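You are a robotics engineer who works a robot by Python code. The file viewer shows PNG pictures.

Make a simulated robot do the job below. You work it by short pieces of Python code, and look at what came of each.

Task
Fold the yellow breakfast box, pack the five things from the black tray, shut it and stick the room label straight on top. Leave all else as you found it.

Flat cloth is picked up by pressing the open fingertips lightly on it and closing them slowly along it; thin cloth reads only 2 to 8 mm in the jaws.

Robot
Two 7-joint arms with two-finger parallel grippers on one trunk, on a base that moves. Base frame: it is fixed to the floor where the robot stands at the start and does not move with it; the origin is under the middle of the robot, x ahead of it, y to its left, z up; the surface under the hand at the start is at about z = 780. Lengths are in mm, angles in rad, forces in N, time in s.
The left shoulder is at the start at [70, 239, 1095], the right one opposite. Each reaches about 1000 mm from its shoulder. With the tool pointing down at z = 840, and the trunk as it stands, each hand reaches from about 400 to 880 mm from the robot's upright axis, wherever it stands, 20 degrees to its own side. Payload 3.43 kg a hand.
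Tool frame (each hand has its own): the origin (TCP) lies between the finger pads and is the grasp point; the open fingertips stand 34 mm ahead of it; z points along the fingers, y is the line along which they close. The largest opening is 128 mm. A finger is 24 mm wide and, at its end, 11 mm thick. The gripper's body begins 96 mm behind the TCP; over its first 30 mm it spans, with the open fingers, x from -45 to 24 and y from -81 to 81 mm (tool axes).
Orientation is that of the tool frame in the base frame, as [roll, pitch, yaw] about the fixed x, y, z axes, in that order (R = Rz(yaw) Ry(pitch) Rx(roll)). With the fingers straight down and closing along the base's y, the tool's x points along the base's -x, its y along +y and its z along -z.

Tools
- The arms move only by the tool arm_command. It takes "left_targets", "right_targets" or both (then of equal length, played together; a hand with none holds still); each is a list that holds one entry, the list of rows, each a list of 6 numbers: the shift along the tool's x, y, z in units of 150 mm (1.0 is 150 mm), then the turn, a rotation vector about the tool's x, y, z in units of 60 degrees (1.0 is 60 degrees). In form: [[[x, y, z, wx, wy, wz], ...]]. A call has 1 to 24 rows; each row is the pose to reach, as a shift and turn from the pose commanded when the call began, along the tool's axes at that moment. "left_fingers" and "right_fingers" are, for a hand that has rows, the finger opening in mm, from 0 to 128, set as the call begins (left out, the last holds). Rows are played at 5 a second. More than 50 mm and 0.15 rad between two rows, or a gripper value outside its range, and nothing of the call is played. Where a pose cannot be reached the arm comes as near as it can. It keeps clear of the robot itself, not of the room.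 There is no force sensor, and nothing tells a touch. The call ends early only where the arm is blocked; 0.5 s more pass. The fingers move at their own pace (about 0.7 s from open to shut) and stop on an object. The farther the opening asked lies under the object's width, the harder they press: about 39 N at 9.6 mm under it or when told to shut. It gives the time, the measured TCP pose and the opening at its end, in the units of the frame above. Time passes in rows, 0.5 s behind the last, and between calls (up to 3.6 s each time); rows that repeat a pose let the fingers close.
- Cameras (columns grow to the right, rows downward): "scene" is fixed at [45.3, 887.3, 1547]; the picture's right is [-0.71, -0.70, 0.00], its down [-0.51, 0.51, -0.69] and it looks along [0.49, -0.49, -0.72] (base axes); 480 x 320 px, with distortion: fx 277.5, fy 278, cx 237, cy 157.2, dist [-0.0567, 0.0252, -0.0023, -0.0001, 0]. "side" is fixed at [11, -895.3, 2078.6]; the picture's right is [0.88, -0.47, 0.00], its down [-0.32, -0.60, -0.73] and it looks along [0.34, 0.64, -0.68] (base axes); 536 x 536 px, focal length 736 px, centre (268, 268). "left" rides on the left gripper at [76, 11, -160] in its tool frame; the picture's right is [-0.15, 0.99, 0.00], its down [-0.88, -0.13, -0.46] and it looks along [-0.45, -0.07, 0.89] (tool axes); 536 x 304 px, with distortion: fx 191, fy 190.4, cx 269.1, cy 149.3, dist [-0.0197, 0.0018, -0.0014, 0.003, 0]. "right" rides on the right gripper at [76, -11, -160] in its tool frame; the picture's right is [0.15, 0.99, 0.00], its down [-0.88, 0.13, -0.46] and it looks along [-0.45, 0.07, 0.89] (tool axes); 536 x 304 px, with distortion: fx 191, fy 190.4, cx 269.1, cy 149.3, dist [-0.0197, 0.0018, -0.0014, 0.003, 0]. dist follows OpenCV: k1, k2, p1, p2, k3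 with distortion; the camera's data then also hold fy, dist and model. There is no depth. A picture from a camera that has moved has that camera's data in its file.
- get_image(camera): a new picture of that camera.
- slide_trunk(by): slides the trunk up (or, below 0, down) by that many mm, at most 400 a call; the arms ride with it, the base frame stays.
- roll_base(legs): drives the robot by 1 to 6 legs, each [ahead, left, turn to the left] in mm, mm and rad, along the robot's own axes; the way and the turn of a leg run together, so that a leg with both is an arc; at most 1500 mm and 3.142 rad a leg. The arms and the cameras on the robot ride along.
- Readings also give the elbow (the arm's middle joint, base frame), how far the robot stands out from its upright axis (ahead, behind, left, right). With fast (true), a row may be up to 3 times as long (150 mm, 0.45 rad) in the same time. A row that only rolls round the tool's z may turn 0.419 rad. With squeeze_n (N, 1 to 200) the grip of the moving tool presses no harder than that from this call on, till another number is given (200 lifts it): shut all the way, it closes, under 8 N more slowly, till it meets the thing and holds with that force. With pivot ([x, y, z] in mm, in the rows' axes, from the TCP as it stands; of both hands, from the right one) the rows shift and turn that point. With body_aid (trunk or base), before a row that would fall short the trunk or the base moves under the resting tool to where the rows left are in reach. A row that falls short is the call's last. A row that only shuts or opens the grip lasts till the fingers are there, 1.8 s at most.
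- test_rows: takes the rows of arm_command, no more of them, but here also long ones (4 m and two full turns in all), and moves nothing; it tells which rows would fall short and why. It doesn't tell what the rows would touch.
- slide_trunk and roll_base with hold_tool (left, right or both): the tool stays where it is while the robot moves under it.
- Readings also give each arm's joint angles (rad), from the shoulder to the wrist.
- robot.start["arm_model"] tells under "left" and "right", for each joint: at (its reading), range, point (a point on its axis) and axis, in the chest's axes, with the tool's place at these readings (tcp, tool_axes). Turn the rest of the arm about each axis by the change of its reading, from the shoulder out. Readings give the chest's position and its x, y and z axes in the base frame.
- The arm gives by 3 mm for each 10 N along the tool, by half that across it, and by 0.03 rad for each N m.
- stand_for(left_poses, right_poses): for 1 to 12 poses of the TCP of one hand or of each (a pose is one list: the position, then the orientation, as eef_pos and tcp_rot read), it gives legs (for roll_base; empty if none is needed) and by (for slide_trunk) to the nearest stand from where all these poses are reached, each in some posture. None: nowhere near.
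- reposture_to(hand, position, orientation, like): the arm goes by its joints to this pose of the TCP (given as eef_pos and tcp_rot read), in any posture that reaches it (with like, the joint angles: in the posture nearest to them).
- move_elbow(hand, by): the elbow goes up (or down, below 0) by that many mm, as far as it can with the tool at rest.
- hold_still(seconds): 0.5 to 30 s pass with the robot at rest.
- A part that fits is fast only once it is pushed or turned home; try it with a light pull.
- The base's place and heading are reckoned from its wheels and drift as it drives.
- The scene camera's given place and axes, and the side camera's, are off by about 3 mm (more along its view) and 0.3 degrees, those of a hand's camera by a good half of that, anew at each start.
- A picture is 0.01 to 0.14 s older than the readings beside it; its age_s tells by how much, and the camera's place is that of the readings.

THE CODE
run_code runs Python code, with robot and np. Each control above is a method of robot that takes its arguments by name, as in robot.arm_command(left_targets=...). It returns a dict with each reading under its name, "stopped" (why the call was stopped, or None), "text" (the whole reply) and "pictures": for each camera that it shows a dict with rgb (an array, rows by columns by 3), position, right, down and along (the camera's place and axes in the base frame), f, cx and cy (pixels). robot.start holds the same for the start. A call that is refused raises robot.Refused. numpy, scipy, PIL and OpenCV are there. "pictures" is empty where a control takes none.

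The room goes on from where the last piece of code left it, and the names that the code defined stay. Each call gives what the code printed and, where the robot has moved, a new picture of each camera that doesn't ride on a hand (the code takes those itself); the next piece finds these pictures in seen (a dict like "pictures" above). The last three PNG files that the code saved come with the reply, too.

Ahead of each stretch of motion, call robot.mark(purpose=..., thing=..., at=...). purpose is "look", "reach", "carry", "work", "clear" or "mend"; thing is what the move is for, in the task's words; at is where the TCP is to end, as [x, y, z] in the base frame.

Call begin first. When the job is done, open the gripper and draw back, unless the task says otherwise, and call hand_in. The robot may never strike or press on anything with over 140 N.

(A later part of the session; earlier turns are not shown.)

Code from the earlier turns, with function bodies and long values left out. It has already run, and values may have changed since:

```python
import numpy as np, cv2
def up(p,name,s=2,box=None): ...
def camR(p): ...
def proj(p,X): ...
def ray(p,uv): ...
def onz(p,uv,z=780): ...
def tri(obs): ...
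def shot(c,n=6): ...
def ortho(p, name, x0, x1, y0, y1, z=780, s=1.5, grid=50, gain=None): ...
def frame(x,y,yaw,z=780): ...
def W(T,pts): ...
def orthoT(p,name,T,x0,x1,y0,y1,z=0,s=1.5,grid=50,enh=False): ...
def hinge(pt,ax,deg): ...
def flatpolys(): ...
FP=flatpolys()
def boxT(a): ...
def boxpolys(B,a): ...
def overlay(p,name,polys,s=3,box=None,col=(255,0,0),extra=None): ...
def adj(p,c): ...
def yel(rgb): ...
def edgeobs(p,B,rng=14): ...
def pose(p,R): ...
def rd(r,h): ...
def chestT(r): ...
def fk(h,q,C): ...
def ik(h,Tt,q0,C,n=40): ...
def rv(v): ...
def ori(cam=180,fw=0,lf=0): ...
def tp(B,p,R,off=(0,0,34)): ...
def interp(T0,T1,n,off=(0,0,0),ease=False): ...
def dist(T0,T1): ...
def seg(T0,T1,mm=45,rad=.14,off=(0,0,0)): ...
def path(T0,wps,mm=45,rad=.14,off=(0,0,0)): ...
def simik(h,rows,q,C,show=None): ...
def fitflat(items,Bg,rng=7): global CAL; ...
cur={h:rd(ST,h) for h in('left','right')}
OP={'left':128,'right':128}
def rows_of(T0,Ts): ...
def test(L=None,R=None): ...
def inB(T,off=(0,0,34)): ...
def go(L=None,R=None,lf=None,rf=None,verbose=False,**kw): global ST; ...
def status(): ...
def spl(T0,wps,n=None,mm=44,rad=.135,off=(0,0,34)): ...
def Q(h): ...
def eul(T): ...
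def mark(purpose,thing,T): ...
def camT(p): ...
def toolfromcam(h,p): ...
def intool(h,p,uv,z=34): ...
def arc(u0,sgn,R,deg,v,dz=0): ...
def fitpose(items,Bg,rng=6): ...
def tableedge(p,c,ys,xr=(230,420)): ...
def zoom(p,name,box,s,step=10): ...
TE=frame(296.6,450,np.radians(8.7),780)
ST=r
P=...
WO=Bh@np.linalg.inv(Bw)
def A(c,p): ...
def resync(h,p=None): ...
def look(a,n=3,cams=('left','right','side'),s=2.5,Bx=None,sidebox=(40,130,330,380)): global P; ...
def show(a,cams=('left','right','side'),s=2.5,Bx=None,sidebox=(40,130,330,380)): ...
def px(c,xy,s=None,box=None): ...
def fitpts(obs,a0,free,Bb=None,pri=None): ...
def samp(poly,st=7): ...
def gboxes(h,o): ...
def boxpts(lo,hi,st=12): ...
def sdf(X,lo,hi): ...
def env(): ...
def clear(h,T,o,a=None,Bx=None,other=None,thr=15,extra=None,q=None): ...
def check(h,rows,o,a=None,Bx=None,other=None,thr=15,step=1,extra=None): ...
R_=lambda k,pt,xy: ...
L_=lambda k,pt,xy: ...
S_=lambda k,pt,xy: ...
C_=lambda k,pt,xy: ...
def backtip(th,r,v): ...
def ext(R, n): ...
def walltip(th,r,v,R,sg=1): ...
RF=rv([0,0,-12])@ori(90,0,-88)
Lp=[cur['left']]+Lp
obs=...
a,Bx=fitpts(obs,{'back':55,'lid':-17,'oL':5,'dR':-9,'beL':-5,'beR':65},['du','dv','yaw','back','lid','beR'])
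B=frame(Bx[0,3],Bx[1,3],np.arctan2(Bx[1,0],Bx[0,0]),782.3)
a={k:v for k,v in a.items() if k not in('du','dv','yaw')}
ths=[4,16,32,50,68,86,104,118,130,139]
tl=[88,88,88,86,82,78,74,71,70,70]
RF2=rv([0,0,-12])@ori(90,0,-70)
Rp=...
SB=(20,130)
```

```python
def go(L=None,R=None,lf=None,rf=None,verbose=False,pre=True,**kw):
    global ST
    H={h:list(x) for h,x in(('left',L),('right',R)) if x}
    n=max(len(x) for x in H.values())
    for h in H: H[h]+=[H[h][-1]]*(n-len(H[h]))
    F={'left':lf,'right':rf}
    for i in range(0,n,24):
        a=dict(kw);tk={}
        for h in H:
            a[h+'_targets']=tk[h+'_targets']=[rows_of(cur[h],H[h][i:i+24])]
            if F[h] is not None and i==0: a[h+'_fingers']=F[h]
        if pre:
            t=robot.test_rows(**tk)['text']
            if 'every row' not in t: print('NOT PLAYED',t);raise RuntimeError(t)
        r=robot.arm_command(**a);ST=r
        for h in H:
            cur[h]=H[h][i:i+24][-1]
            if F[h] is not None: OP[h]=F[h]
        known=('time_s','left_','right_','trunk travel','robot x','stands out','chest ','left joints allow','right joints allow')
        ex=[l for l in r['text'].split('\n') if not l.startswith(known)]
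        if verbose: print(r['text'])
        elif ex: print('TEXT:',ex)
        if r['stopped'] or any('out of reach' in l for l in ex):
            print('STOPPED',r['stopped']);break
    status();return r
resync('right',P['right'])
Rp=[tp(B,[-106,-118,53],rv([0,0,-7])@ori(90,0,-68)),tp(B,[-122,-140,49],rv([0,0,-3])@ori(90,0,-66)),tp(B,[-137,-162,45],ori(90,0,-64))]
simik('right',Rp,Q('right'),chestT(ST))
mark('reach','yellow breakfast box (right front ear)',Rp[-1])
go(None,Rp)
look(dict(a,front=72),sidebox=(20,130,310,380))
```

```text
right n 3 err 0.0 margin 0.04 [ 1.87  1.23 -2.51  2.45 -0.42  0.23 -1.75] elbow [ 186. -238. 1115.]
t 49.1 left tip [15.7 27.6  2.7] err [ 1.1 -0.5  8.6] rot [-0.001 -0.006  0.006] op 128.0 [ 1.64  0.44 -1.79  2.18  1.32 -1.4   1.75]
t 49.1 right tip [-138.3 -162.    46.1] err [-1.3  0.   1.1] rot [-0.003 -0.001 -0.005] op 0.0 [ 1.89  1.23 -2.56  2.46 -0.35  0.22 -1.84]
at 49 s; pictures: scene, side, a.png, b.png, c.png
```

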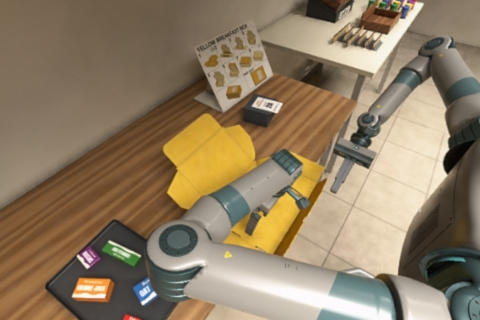

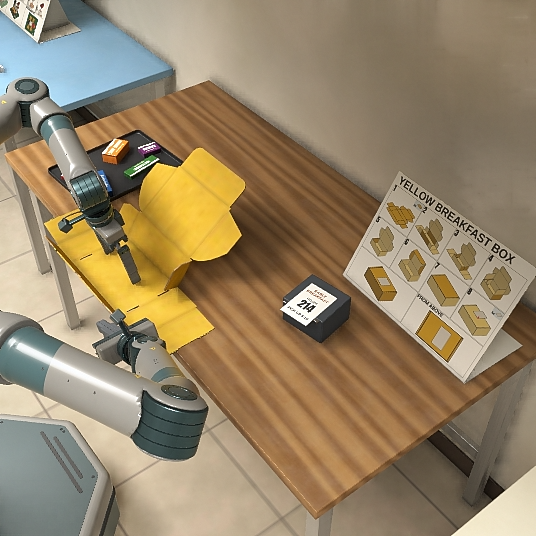

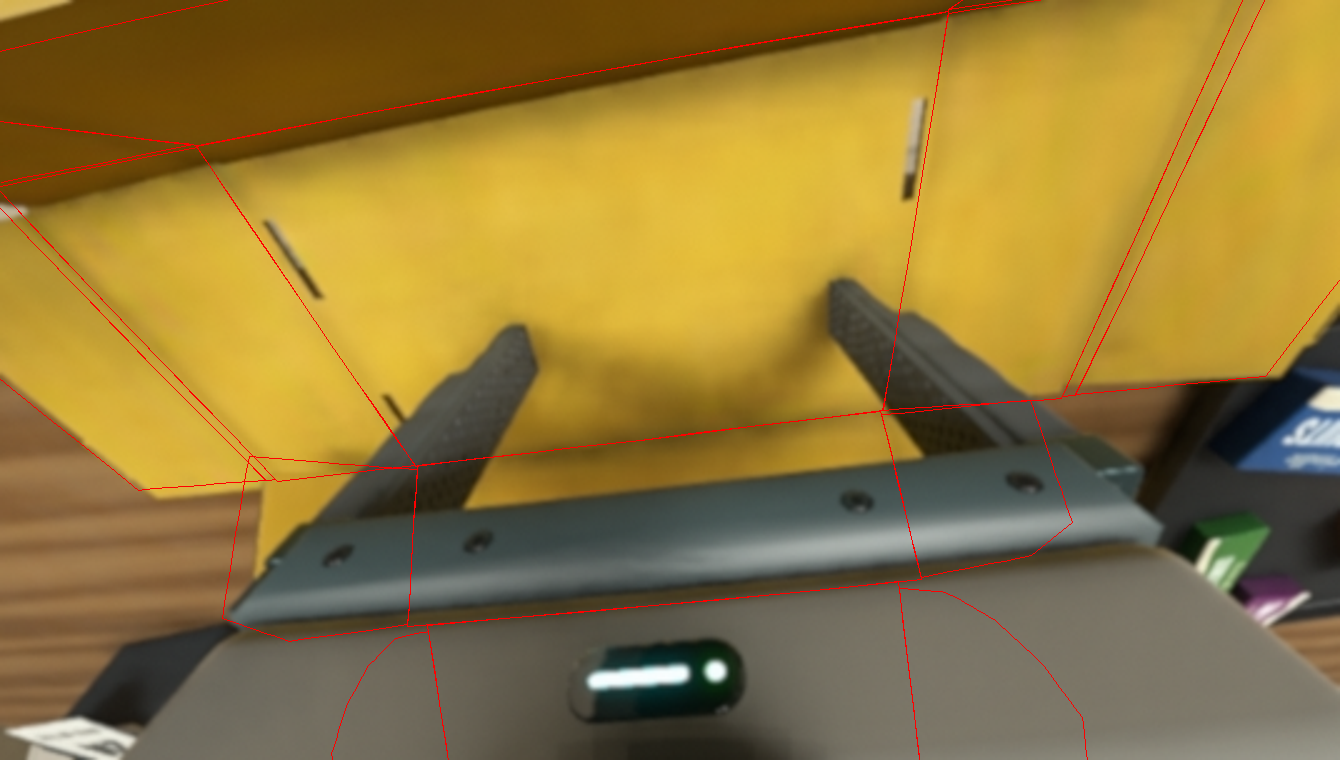

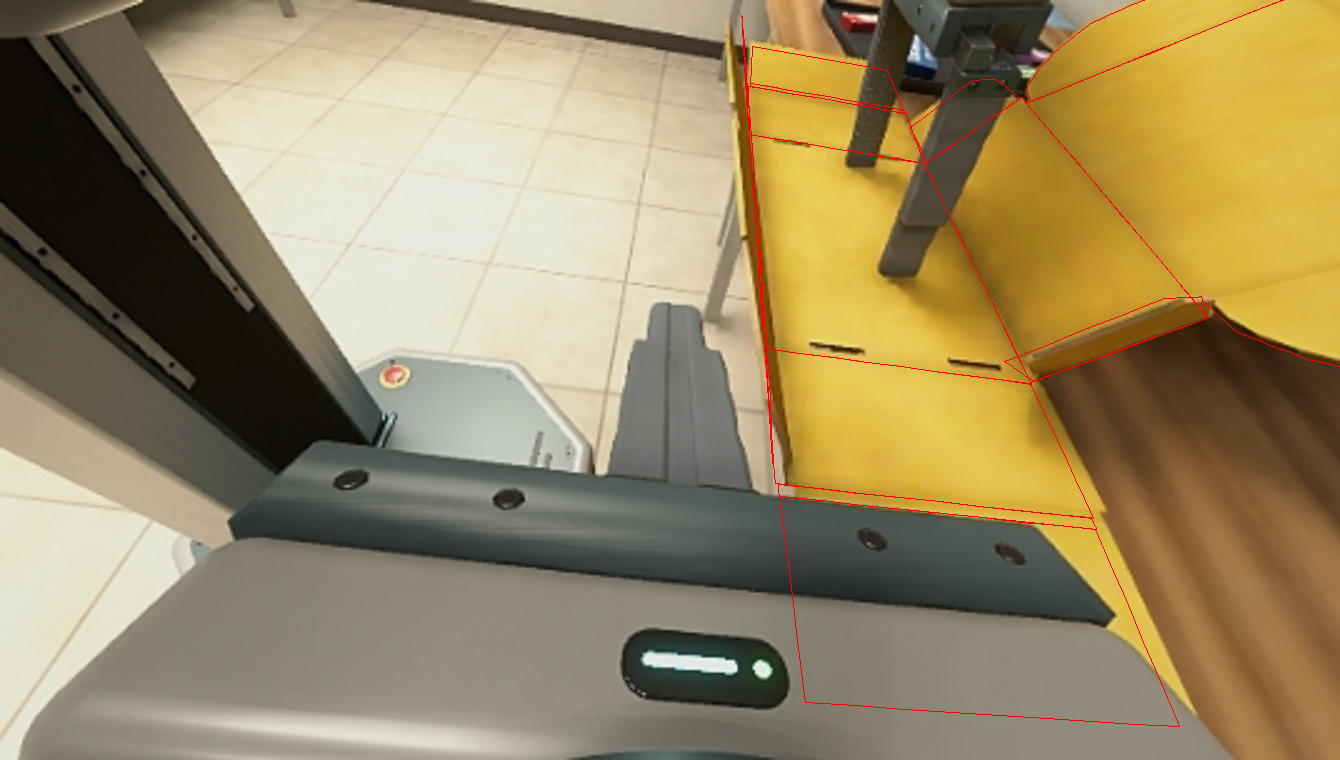

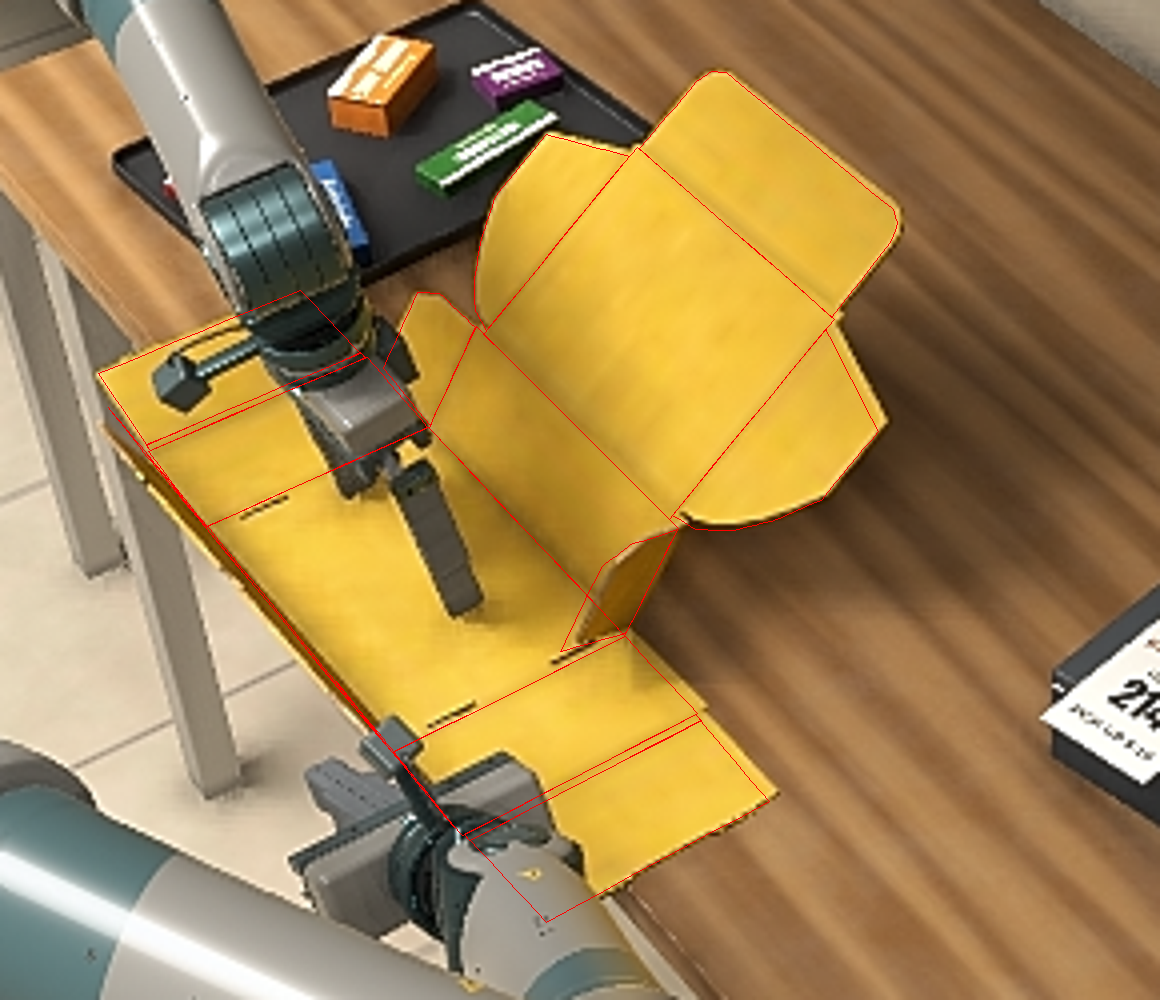

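```python
import inspect
print(a)
print(B)
print(FP)
show(a)
```

```text
{'back': np.float64(55.68292222485184), 'lid': np.float64(-19.058944367733158), 'oL': 5, 'dR': -9, 'beL': -5, 'beR': np.float64(69.54990677577933)}
[[  0.988  -0.154   0.    316.646]
 [  0.154   0.988   0.    469.956]
 [  0.      0.      1.    782.3  ]
 [  0.      0.      0.      1.   ]]
{'base': array([[ -82., -125.,    0.],
       [  82., -125.,    0.],
       [  82.,  125.,    0.],
       [ -82.,  125.,    0.]]), 'front': array([[ -82., -124.,    0.],
       [ -82.,  124.,    0.],
       [-162.,  124.,    0.],
       [-162.,   10.,    0.],
       [-153.,    5.,    0.],
       [-153.,   -5.,    0.],
       [-162.,  -10.,    0.],
       [-162., -124.,    0.]]), 'back': array([[  82., -124.,    0.],
       [  82.,  124.,    0.],
       [ 162.,  124.,    0.],
       [ 162., -124.,    0.]]), 'lid': array([[ 162. , -113.5,    0. ],
       [ 162. ,  113.5,    0. ],
       [ 322. ,  113.5,    0. ],
       [ 322. , -113.5,    0. ]]), 'tuck': array([[ 322., -111.,    0.],
       [ 322.,  111.,    0.],
       [ 380.,  109.,    0.],
       [ 392.,  104.,    0.],
       [ 397.,   93.,    0.],
       [ 397.,  -93.,    0.],
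       [ 392., -104.,    0.],
       [ 380., -109.,    0.]]), 'feL': array([[ -84. ,  124. ,    0. ],
       [ -84.5,  201. ,    0. ],
       [-145. ,  201. ,    0. ],
       [-157.5,  177. ,    0. ],
       [-161. ,  124. ,    0. ]]), 'beL': array([[ 84. , 124. ,   0. ],
       [ 84.5, 201. ,   0. ],
       [145. , 201. ,   0. ],
       [157.5, 177. ,   0. ],
       [161. , 124. ,   0. ]]), 'oL': array([[-81.5, 125. ,   0. ],
       [ 81.5, 125. ,   0. ],
       [ 81.5, 208. ,   0. ],
       [-81.5, 208. ,   0. ]]), 'bL': array([[-80., 208.,   0.],
       [ 80., 208.,   0.],
       [ 80., 214.,   0.],
       [-80., 214.,   0.]]), 'iL': array([[-79.5, 214. ,   0. ],
       [ 79.5, 214. ,   0. ],
       [ 76. , 293.5,   0. ],
       [-76. , 293.5,   0. ]]), 'dL': array([[165. , 113.5,   0. ],
       [169. , 134. ,   0. ],
       [184. , 154. ,   0. ],
       [207. , 173. ,   0. ],
       [234. , 188. ,   0. ],
       [288. , 188. ,   0. ],
       [314. , 113.5,   0. ]]), 'feR': array([[ -84. , -124. ,    0. ],
       [ -84.5, -201. ,    0. ],
       [-145. , -201. ,    0. ],
       [-157.5, -177. ,    0. ],
       [-161. , -124. ,    0. ]]), 'beR': array([[  84. , -124. ,    0. ],
       [  84.5, -201. ,    0. ],
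       [ 145. , -201. ,    0. ],
       [ 157.5, -177. ,    0. ],
       [ 161. , -124. ,    0. ]]), 'oR': array([[ -81.5, -125. ,    0. ],
       [  81.5, -125. ,    0. ],
       [  81.5, -208. ,    0. ],
       [ -81.5, -208. ,    0. ]]), 'bR': array([[ -80., -208.,    0.],
       [  80., -208.,    0.],
       [  80., -214.,    0.],
       [ -80., -214.,    0.]]), 'iR': array([[ -79.5, -214. ,    0. ],
       [  79.5, -214. ,    0. ],
       [  76. , -293.5,    0. ],
       [ -76. , -293.5,    0. ]]), 'dR': array([[ 165. , -113.5,    0. ],
       [ 169. , -134. ,    0. ],
       [ 184. , -154. ,    0. ],
       [ 207. , -173. ,    0. ],
       [ 234. , -188. ,    0. ],
       [ 288. , -188. ,    0. ],
       [ 314. , -113.5,    0. ]])}
at 49 s; pictures: a.png, b.png, c.png
```

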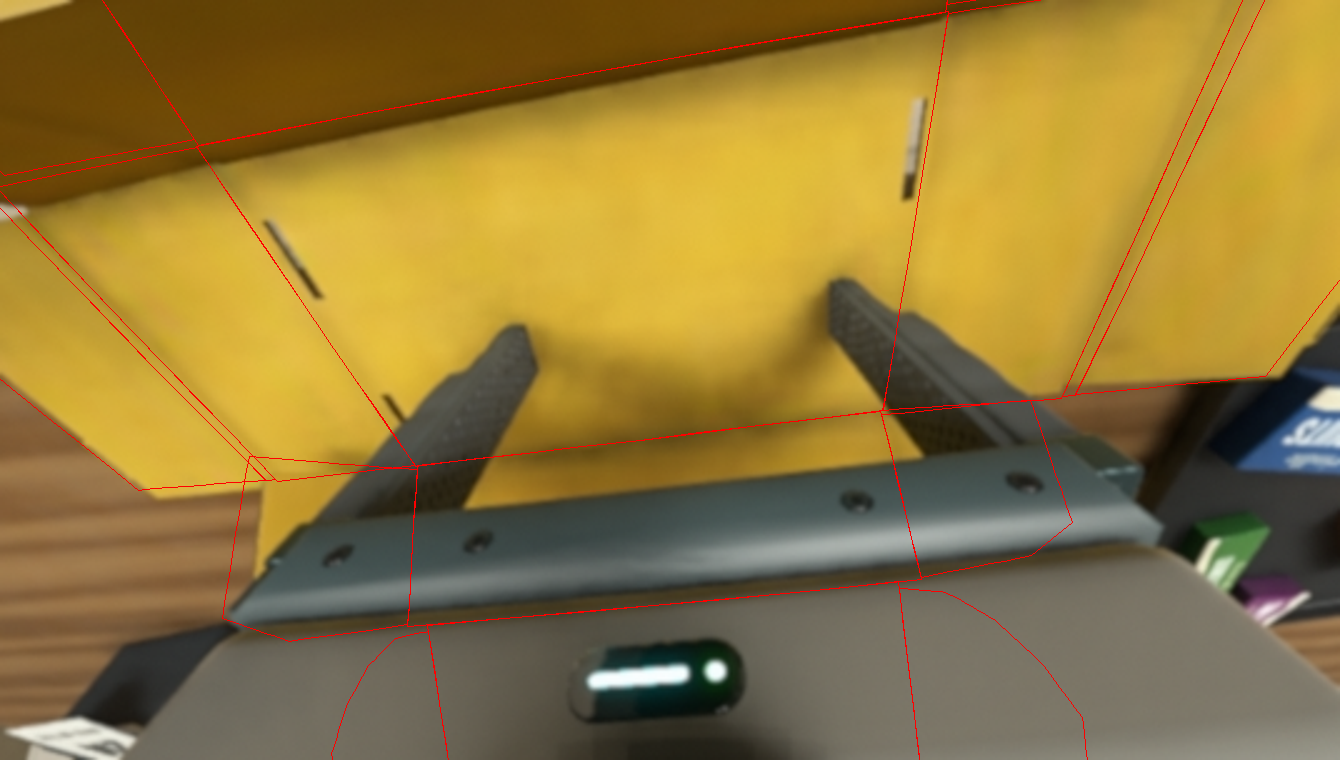

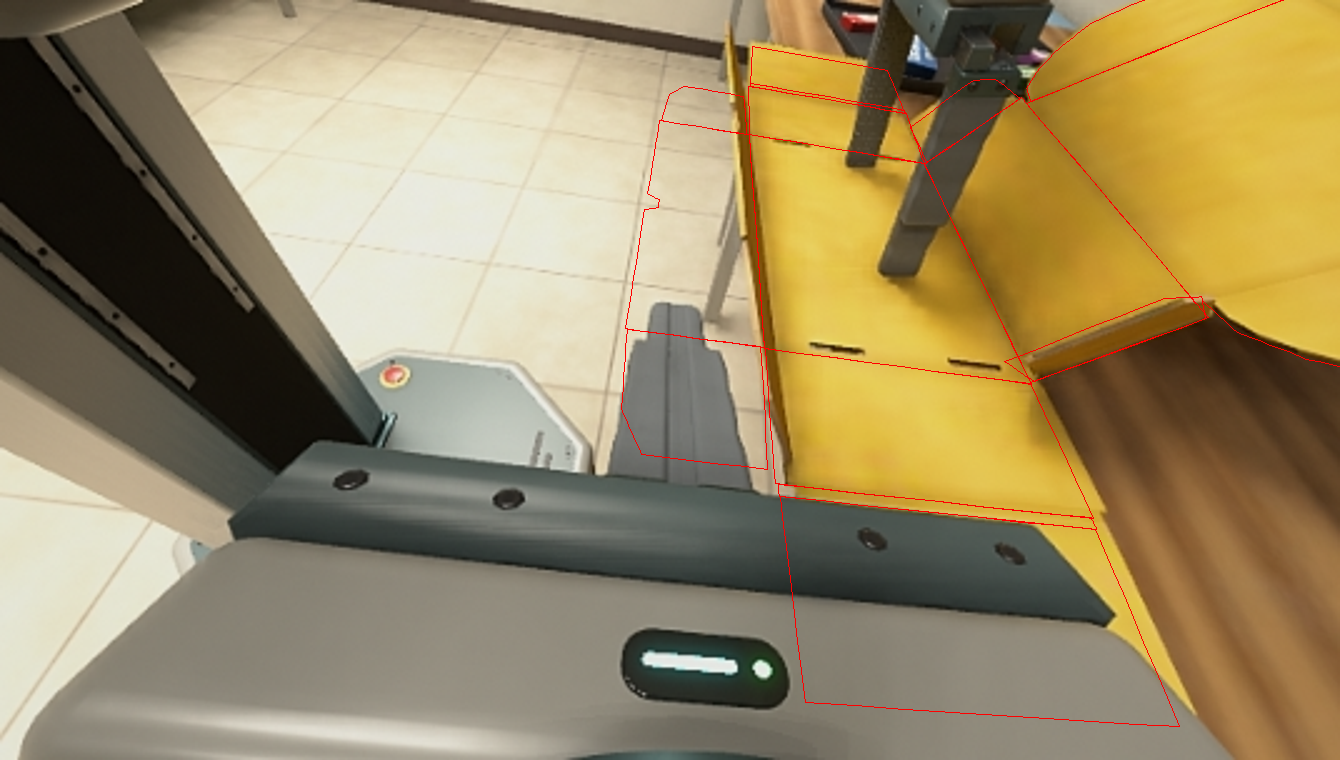

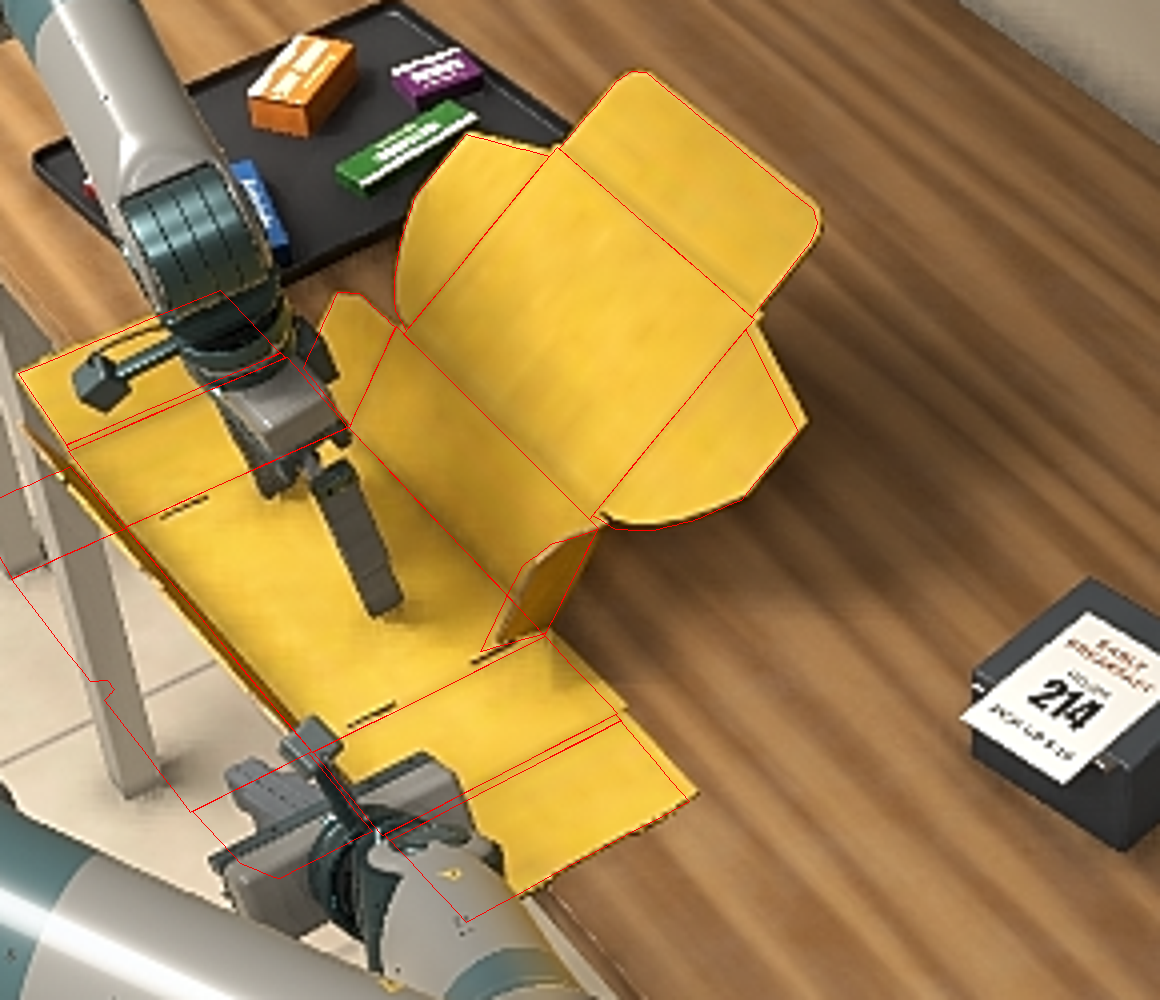

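```python
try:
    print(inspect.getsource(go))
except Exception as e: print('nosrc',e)
import dis
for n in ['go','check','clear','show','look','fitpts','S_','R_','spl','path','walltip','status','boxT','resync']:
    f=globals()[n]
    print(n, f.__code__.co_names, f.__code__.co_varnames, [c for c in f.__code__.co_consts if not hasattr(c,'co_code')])
print(SB)
print({h:np.round(inB(cur[h]),1) for h in cur})
print(ST['text'])
a['front']=65; a['beR']=63
show(a,sidebox=(20,130,310,380))
```

```text
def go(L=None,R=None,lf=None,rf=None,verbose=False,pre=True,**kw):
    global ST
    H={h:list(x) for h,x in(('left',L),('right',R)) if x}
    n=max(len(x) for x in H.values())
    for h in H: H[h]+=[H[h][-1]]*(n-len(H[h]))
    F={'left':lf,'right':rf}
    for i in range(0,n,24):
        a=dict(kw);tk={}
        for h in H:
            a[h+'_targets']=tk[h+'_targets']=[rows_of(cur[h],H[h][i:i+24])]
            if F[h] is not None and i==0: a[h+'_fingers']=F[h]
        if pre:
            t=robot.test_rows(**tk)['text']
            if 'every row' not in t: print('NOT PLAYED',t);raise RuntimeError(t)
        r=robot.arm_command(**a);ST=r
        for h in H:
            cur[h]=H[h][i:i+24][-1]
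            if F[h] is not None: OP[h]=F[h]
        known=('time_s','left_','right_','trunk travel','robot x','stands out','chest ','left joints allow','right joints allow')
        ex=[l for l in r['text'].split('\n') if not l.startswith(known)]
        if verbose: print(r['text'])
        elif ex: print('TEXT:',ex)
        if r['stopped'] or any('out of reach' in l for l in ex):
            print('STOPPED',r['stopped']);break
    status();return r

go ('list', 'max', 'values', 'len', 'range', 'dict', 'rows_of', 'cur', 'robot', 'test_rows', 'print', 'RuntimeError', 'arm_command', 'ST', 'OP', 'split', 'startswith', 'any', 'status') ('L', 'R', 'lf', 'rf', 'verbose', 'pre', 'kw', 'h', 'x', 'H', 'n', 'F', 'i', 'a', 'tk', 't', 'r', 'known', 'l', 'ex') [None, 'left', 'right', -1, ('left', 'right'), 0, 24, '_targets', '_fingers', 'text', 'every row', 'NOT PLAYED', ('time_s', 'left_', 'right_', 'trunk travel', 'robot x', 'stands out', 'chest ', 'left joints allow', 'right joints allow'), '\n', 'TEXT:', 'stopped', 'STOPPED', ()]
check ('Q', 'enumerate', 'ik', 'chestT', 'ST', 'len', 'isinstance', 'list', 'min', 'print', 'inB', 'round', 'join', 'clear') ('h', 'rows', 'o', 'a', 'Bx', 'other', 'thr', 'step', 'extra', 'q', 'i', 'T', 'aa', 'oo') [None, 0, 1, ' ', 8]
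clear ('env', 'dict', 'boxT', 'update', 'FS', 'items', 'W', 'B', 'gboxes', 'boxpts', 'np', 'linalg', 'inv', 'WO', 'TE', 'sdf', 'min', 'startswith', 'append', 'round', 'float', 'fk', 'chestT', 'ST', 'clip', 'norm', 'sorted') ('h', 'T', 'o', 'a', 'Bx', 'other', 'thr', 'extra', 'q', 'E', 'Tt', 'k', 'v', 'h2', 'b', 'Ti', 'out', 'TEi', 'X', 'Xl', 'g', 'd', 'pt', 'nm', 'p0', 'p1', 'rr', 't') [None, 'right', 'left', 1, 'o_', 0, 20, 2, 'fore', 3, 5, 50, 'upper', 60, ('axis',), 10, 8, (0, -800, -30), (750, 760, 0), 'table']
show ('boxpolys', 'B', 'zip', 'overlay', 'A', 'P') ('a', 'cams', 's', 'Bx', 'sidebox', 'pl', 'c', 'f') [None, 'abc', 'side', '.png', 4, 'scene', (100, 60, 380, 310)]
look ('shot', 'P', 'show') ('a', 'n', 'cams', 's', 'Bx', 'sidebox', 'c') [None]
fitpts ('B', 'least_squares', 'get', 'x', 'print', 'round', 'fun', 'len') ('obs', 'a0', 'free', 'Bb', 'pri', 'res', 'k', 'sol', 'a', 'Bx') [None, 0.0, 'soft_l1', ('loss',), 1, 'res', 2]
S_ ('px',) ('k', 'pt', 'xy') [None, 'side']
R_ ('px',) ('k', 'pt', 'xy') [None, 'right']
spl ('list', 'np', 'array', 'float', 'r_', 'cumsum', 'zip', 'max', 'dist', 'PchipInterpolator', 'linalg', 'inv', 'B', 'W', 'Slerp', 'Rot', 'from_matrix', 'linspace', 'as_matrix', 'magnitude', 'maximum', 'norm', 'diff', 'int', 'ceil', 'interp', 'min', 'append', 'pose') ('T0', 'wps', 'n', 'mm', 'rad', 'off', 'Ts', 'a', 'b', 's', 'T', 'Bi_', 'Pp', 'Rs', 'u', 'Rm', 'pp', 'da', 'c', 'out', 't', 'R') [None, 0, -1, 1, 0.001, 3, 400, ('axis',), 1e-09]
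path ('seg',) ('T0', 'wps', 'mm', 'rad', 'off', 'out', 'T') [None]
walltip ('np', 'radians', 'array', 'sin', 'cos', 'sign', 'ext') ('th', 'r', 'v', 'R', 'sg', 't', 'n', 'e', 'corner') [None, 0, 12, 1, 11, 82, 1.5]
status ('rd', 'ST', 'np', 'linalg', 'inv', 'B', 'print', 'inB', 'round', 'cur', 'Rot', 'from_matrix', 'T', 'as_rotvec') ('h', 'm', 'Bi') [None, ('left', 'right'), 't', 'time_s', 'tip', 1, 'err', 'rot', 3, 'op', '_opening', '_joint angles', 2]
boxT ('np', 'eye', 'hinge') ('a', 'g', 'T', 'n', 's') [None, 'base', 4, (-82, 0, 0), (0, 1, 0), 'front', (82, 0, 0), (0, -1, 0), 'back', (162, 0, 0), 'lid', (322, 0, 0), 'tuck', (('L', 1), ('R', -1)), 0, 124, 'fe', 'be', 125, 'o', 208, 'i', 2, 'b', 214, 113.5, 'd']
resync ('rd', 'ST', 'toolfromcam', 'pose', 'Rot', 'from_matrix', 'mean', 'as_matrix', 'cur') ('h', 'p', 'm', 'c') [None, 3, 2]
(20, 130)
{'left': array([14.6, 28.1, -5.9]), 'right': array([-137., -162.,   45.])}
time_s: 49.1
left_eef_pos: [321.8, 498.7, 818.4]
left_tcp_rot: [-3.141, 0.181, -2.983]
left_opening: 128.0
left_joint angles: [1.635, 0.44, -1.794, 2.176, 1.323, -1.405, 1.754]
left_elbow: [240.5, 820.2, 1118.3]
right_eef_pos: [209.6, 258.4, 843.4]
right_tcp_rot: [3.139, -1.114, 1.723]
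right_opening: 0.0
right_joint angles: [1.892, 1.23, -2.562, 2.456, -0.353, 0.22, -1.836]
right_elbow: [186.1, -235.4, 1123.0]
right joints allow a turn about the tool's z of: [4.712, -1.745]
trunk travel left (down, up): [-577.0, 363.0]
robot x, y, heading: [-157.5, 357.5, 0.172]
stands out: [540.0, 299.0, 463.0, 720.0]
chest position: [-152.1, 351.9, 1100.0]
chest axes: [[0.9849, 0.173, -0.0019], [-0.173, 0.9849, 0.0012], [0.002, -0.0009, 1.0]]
at 49 s; pictures: a.png, b.png, c.png
```

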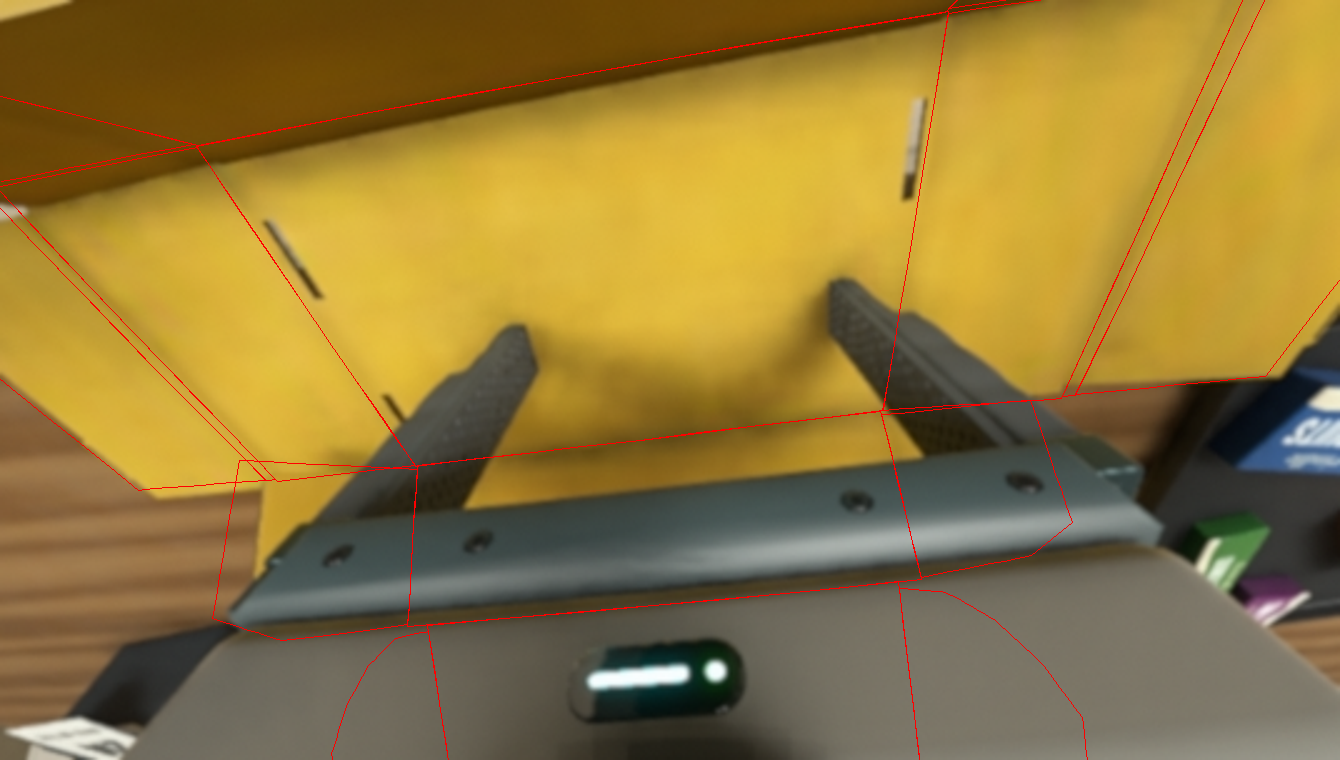

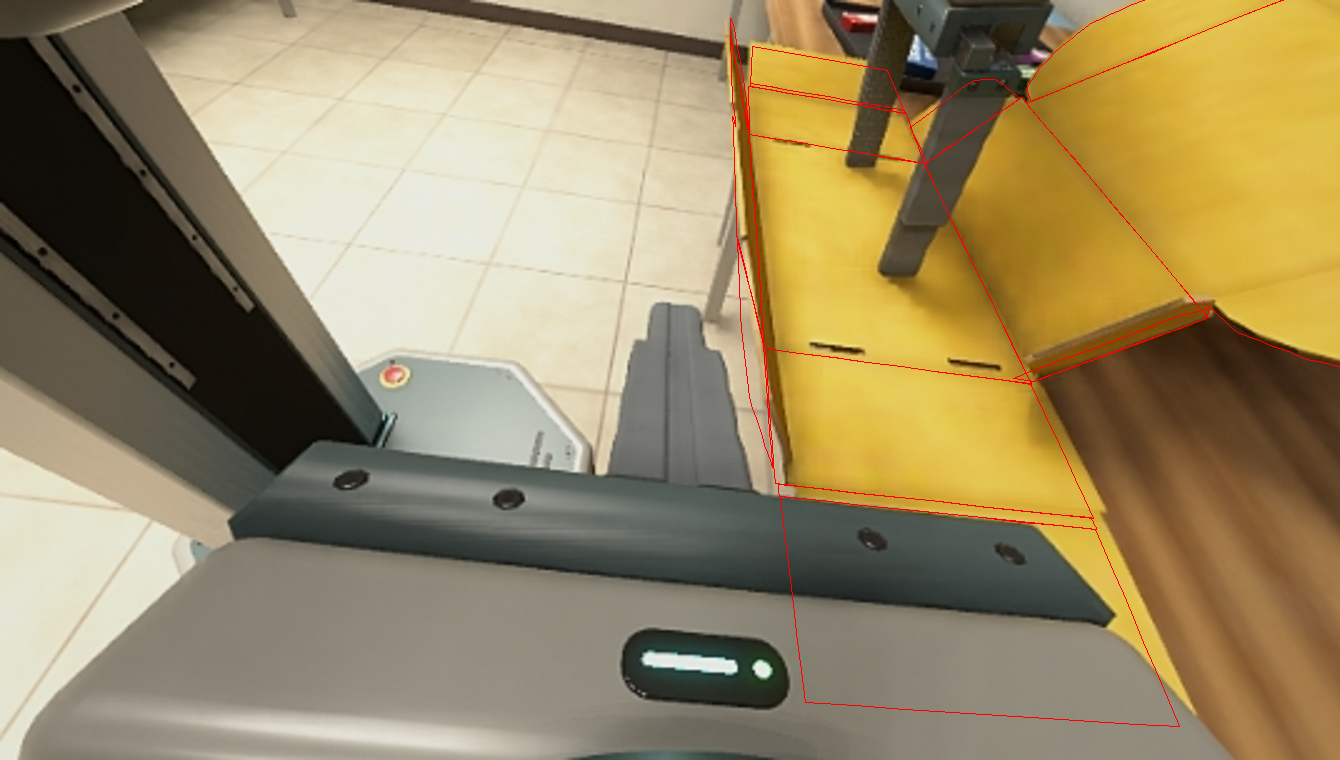

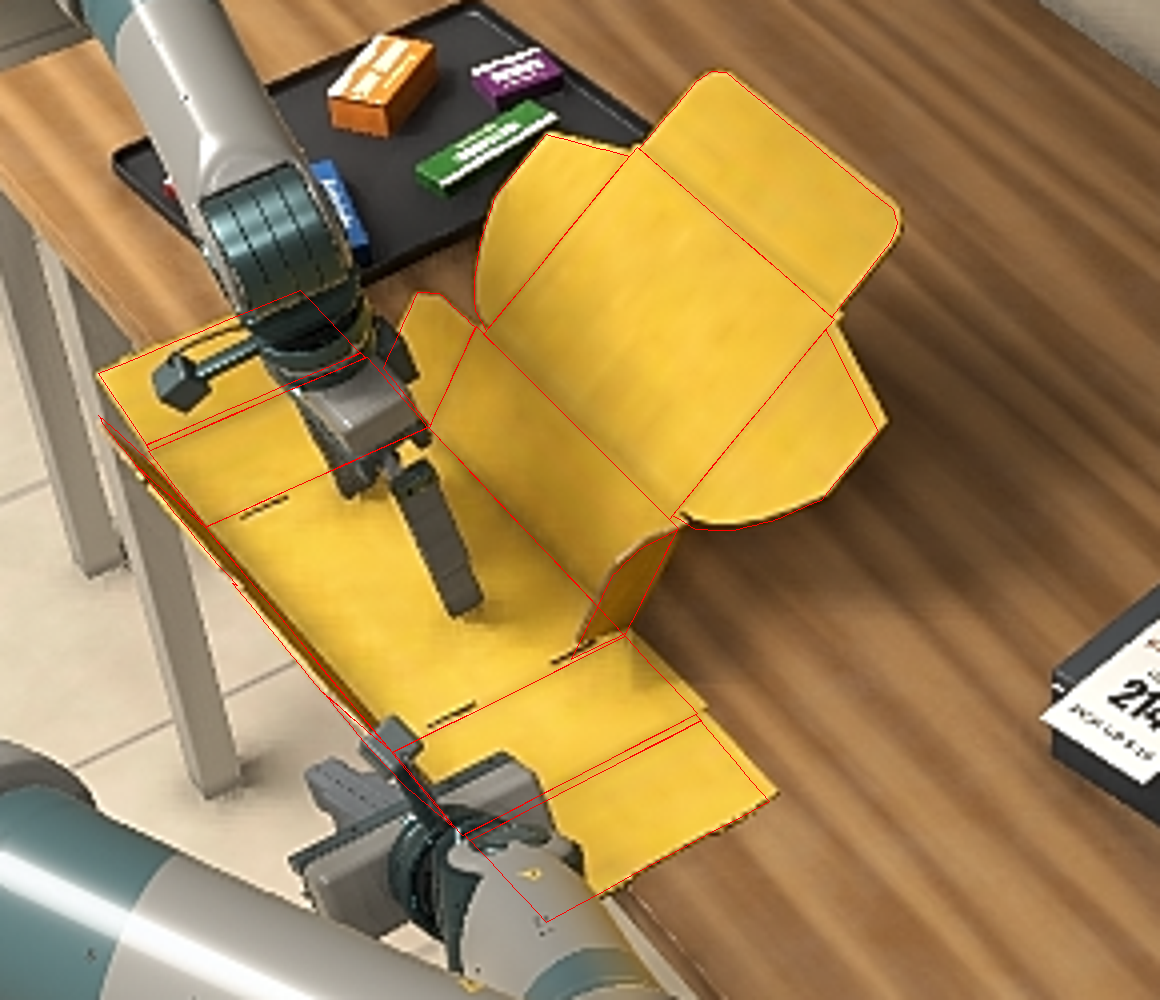

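```python
SBOX=(20,130,310,380)
Re=ori(90,0,-62)
wp=[tp(B,p,Re) for p in [(-114,-166,47),(-86,-166,54),(-63,-150,58),(-55,-124,59),(-57,-94,59)]]
rowsA=spl(cur['right'],wp,mm=30)
print(len(rowsA)); test(R=rowsA)
check('right',rowsA,0,{k:v for k,v in a.items()}|{'feR':175},other=(cur['left'],128),thr=12)
# table edge in B
Bi=np.linalg.inv(B)
print(W(Bi@WO@TE,[[0,y,0] for y in(-600,-300,0,300,600)]).round(1))
Rs=ori(90,0,-55)
def sidetip(al,r,u,R,s=-1,gap=2.3):
    "tip centre so that the closed tip touches the outer face of a side wall (s=-1 right) at angle al, radius r"
    t=np.radians(al);e=np.array([0,s*np.cos(t),np.sin(t)]);n=np.array([0,s*np.sin(t),-np.cos(t)])
    c=-(np.sign(R[:,0]@n)*12*R[:,0]+np.sign(R[:,1]@n)*11*R[:,1]);c[0]=0
    return np.array([u,s*125,0])+r*e+gap*n-c
for al,r in[(35,100),(45,70),(60,62),(75,60),(90,58),(100,56),(110,55)]: print(al,r,sidetip(al,r,-58,Rs).round())
```

```text
5
every row is in reach
0 [-110. -166.   48.] 
1 [ -83. -166.   55.] 
2 [ -62. -148.   58.] 
3 [ -55. -122.   59.] 
4 [-57. -94.  59.] 
[[ -28.5 -614.8   -2.3]
 [ -26.2 -314.8   -2.3]
 [ -23.9  -14.8   -2.3]
 [ -21.6  285.2   -2.3]
 [ -19.3  585.2   -2.3]]
35 100 [ -58. -215.   46.]
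45 70 [ -58. -183.   38.]
60 62 [ -58. -165.   43.]
75 60 [ -58. -150.   48.]
90 58 [ -58. -134.   48.]
100 56 [ -58. -124.   46.]
110 55 [ -58. -115.   43.]
at 49 s; pictures: scene, side
```

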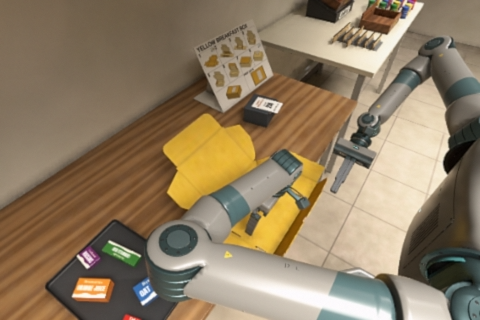

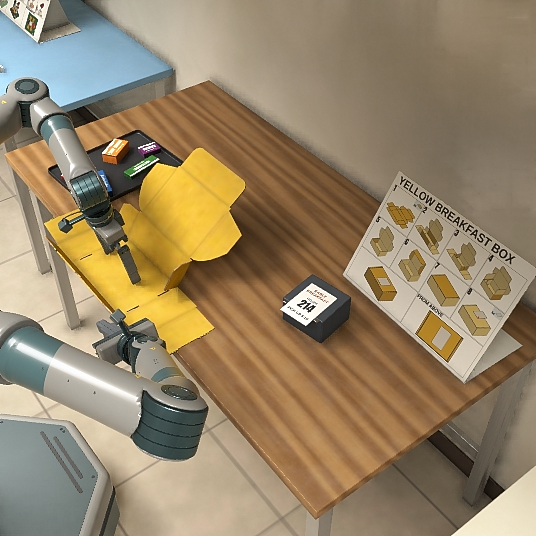

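```python
rowsA=spl(cur['right'],wp,mm=24)
mark('work','yellow breakfast box: right front ear',rowsA[-1]); go(R=rowsA)
PA={c:shot(c,2) for c in('left','right')}
wp2=[tp(B,(-59,-150,60),ori(90,0,-61)),tp(B,(-60,-230,52),ori(90,0,-59)),tp(B,(-60,-305,26),ori(90,0,-56)),tp(B,(-60,-316,0),Rs),tp(B,(-60,-312,-19),Rs)]
rowsB=spl(cur['right'],wp2)
check('right',rowsB,0,a|{'feR':175},thr=12)
P=PA;show(a|{'feR':125,'front':68},cams=('left','right'))
```

```text
t 51.5 left tip [15.6 27.6  2.6] err [ 1.  -0.5  8.6] rot [-0.001 -0.004  0.006] op 128.0 [ 1.64  0.44 -1.79  2.18  1.33 -1.41  1.75]
t 51.5 right tip [-59.2 -94.8  59.3] err [-2.2 -0.8  0.3] rot [-0.002  0.001 -0.004] op 0.0 [ 1.8   0.97 -2.31  2.33 -0.42  0.15 -1.53]
0 [ -59. -138.   60.] 
1 [ -60. -182.   58.] 
2 [ -60. -226.   53.] 
3 [ -60. -269.   44.] 
4 [ -60. -308.   23.] 
5 [ -60. -312.  -19.]
at 51 s; pictures: scene, side, a.png, b.png
```

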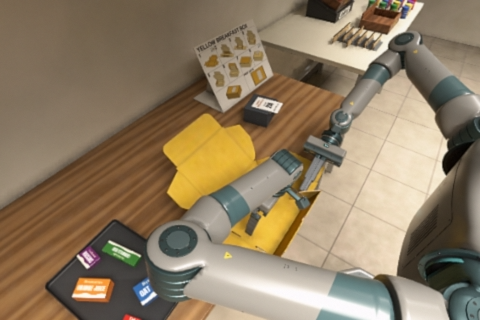

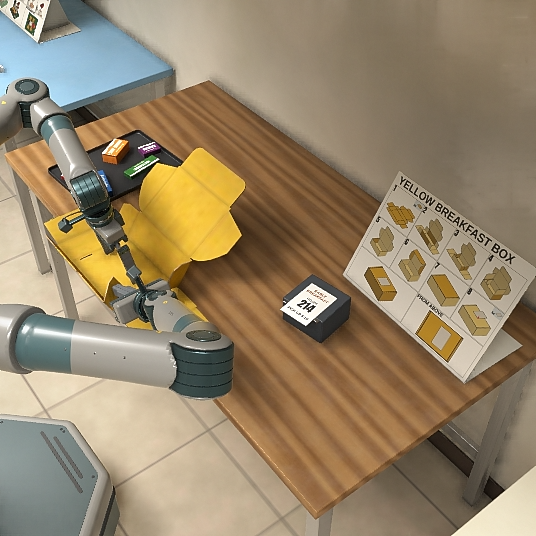

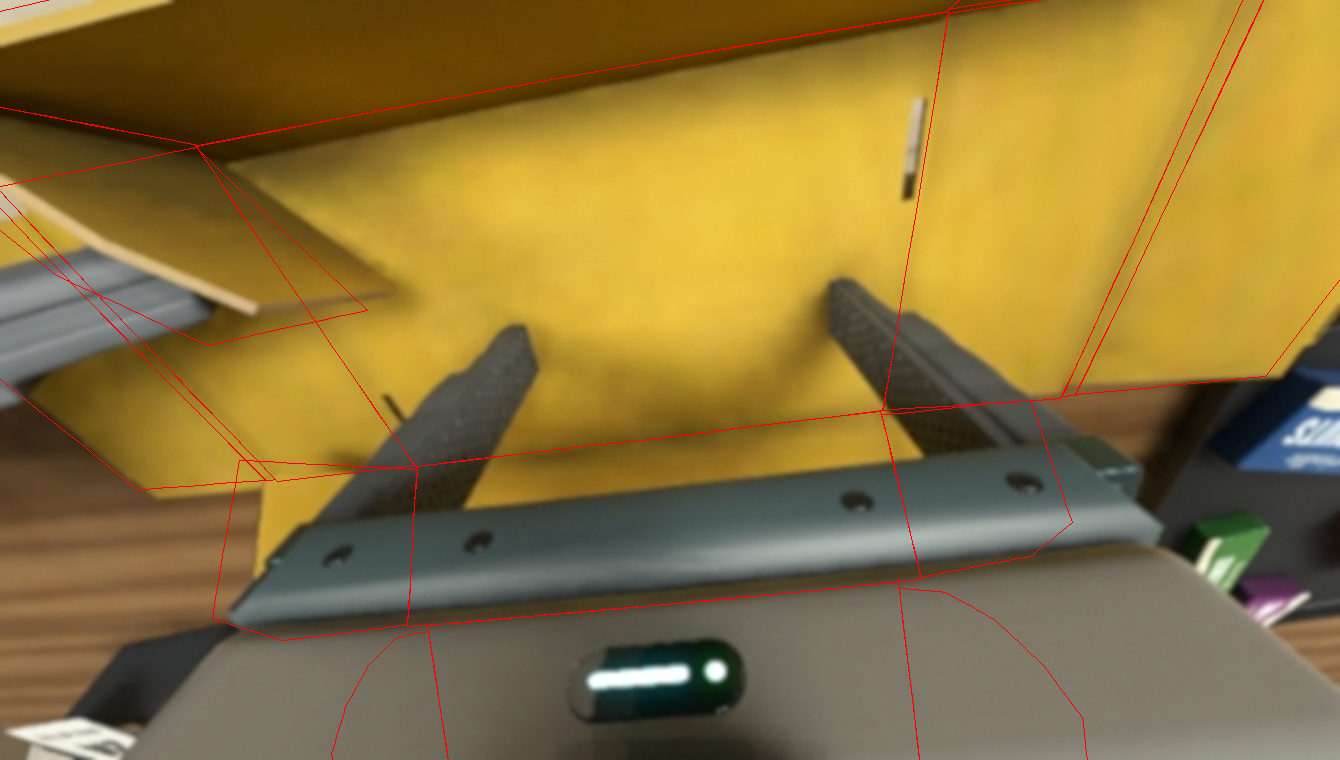

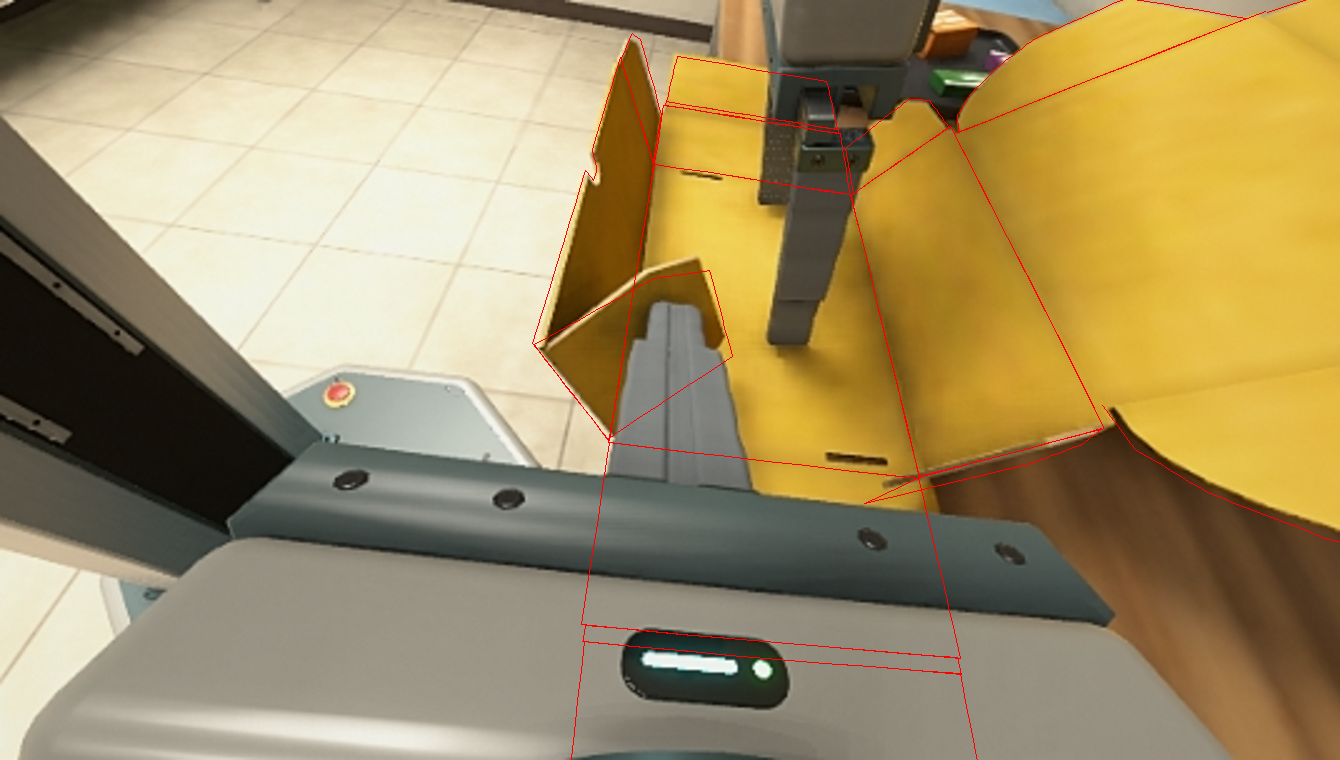

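```python
mark('reach','yellow breakfast box: right side wall',rowsB[-1]); go(R=rowsB)
a.update(feR=65,front=66)
look(a,sidebox=SBOX)
```

```text
t 53.2 left tip [15.6 27.6  2.6] err [ 1.  -0.5  8.6] rot [-0.001 -0.004  0.006] op 128.0 [ 1.65  0.44 -1.8   2.18  1.34 -1.4   1.76]
t 53.2 right tip [ -62.5 -311.5  -17.5] err [-2.5  0.5  1.5] rot [0.    0.007 0.001] op 0.0 [ 1.64  1.42 -2.17  2.05 -0.66  0.75 -1.64]
at 53 s; pictures: scene, side, a.png, b.png, c.png
```

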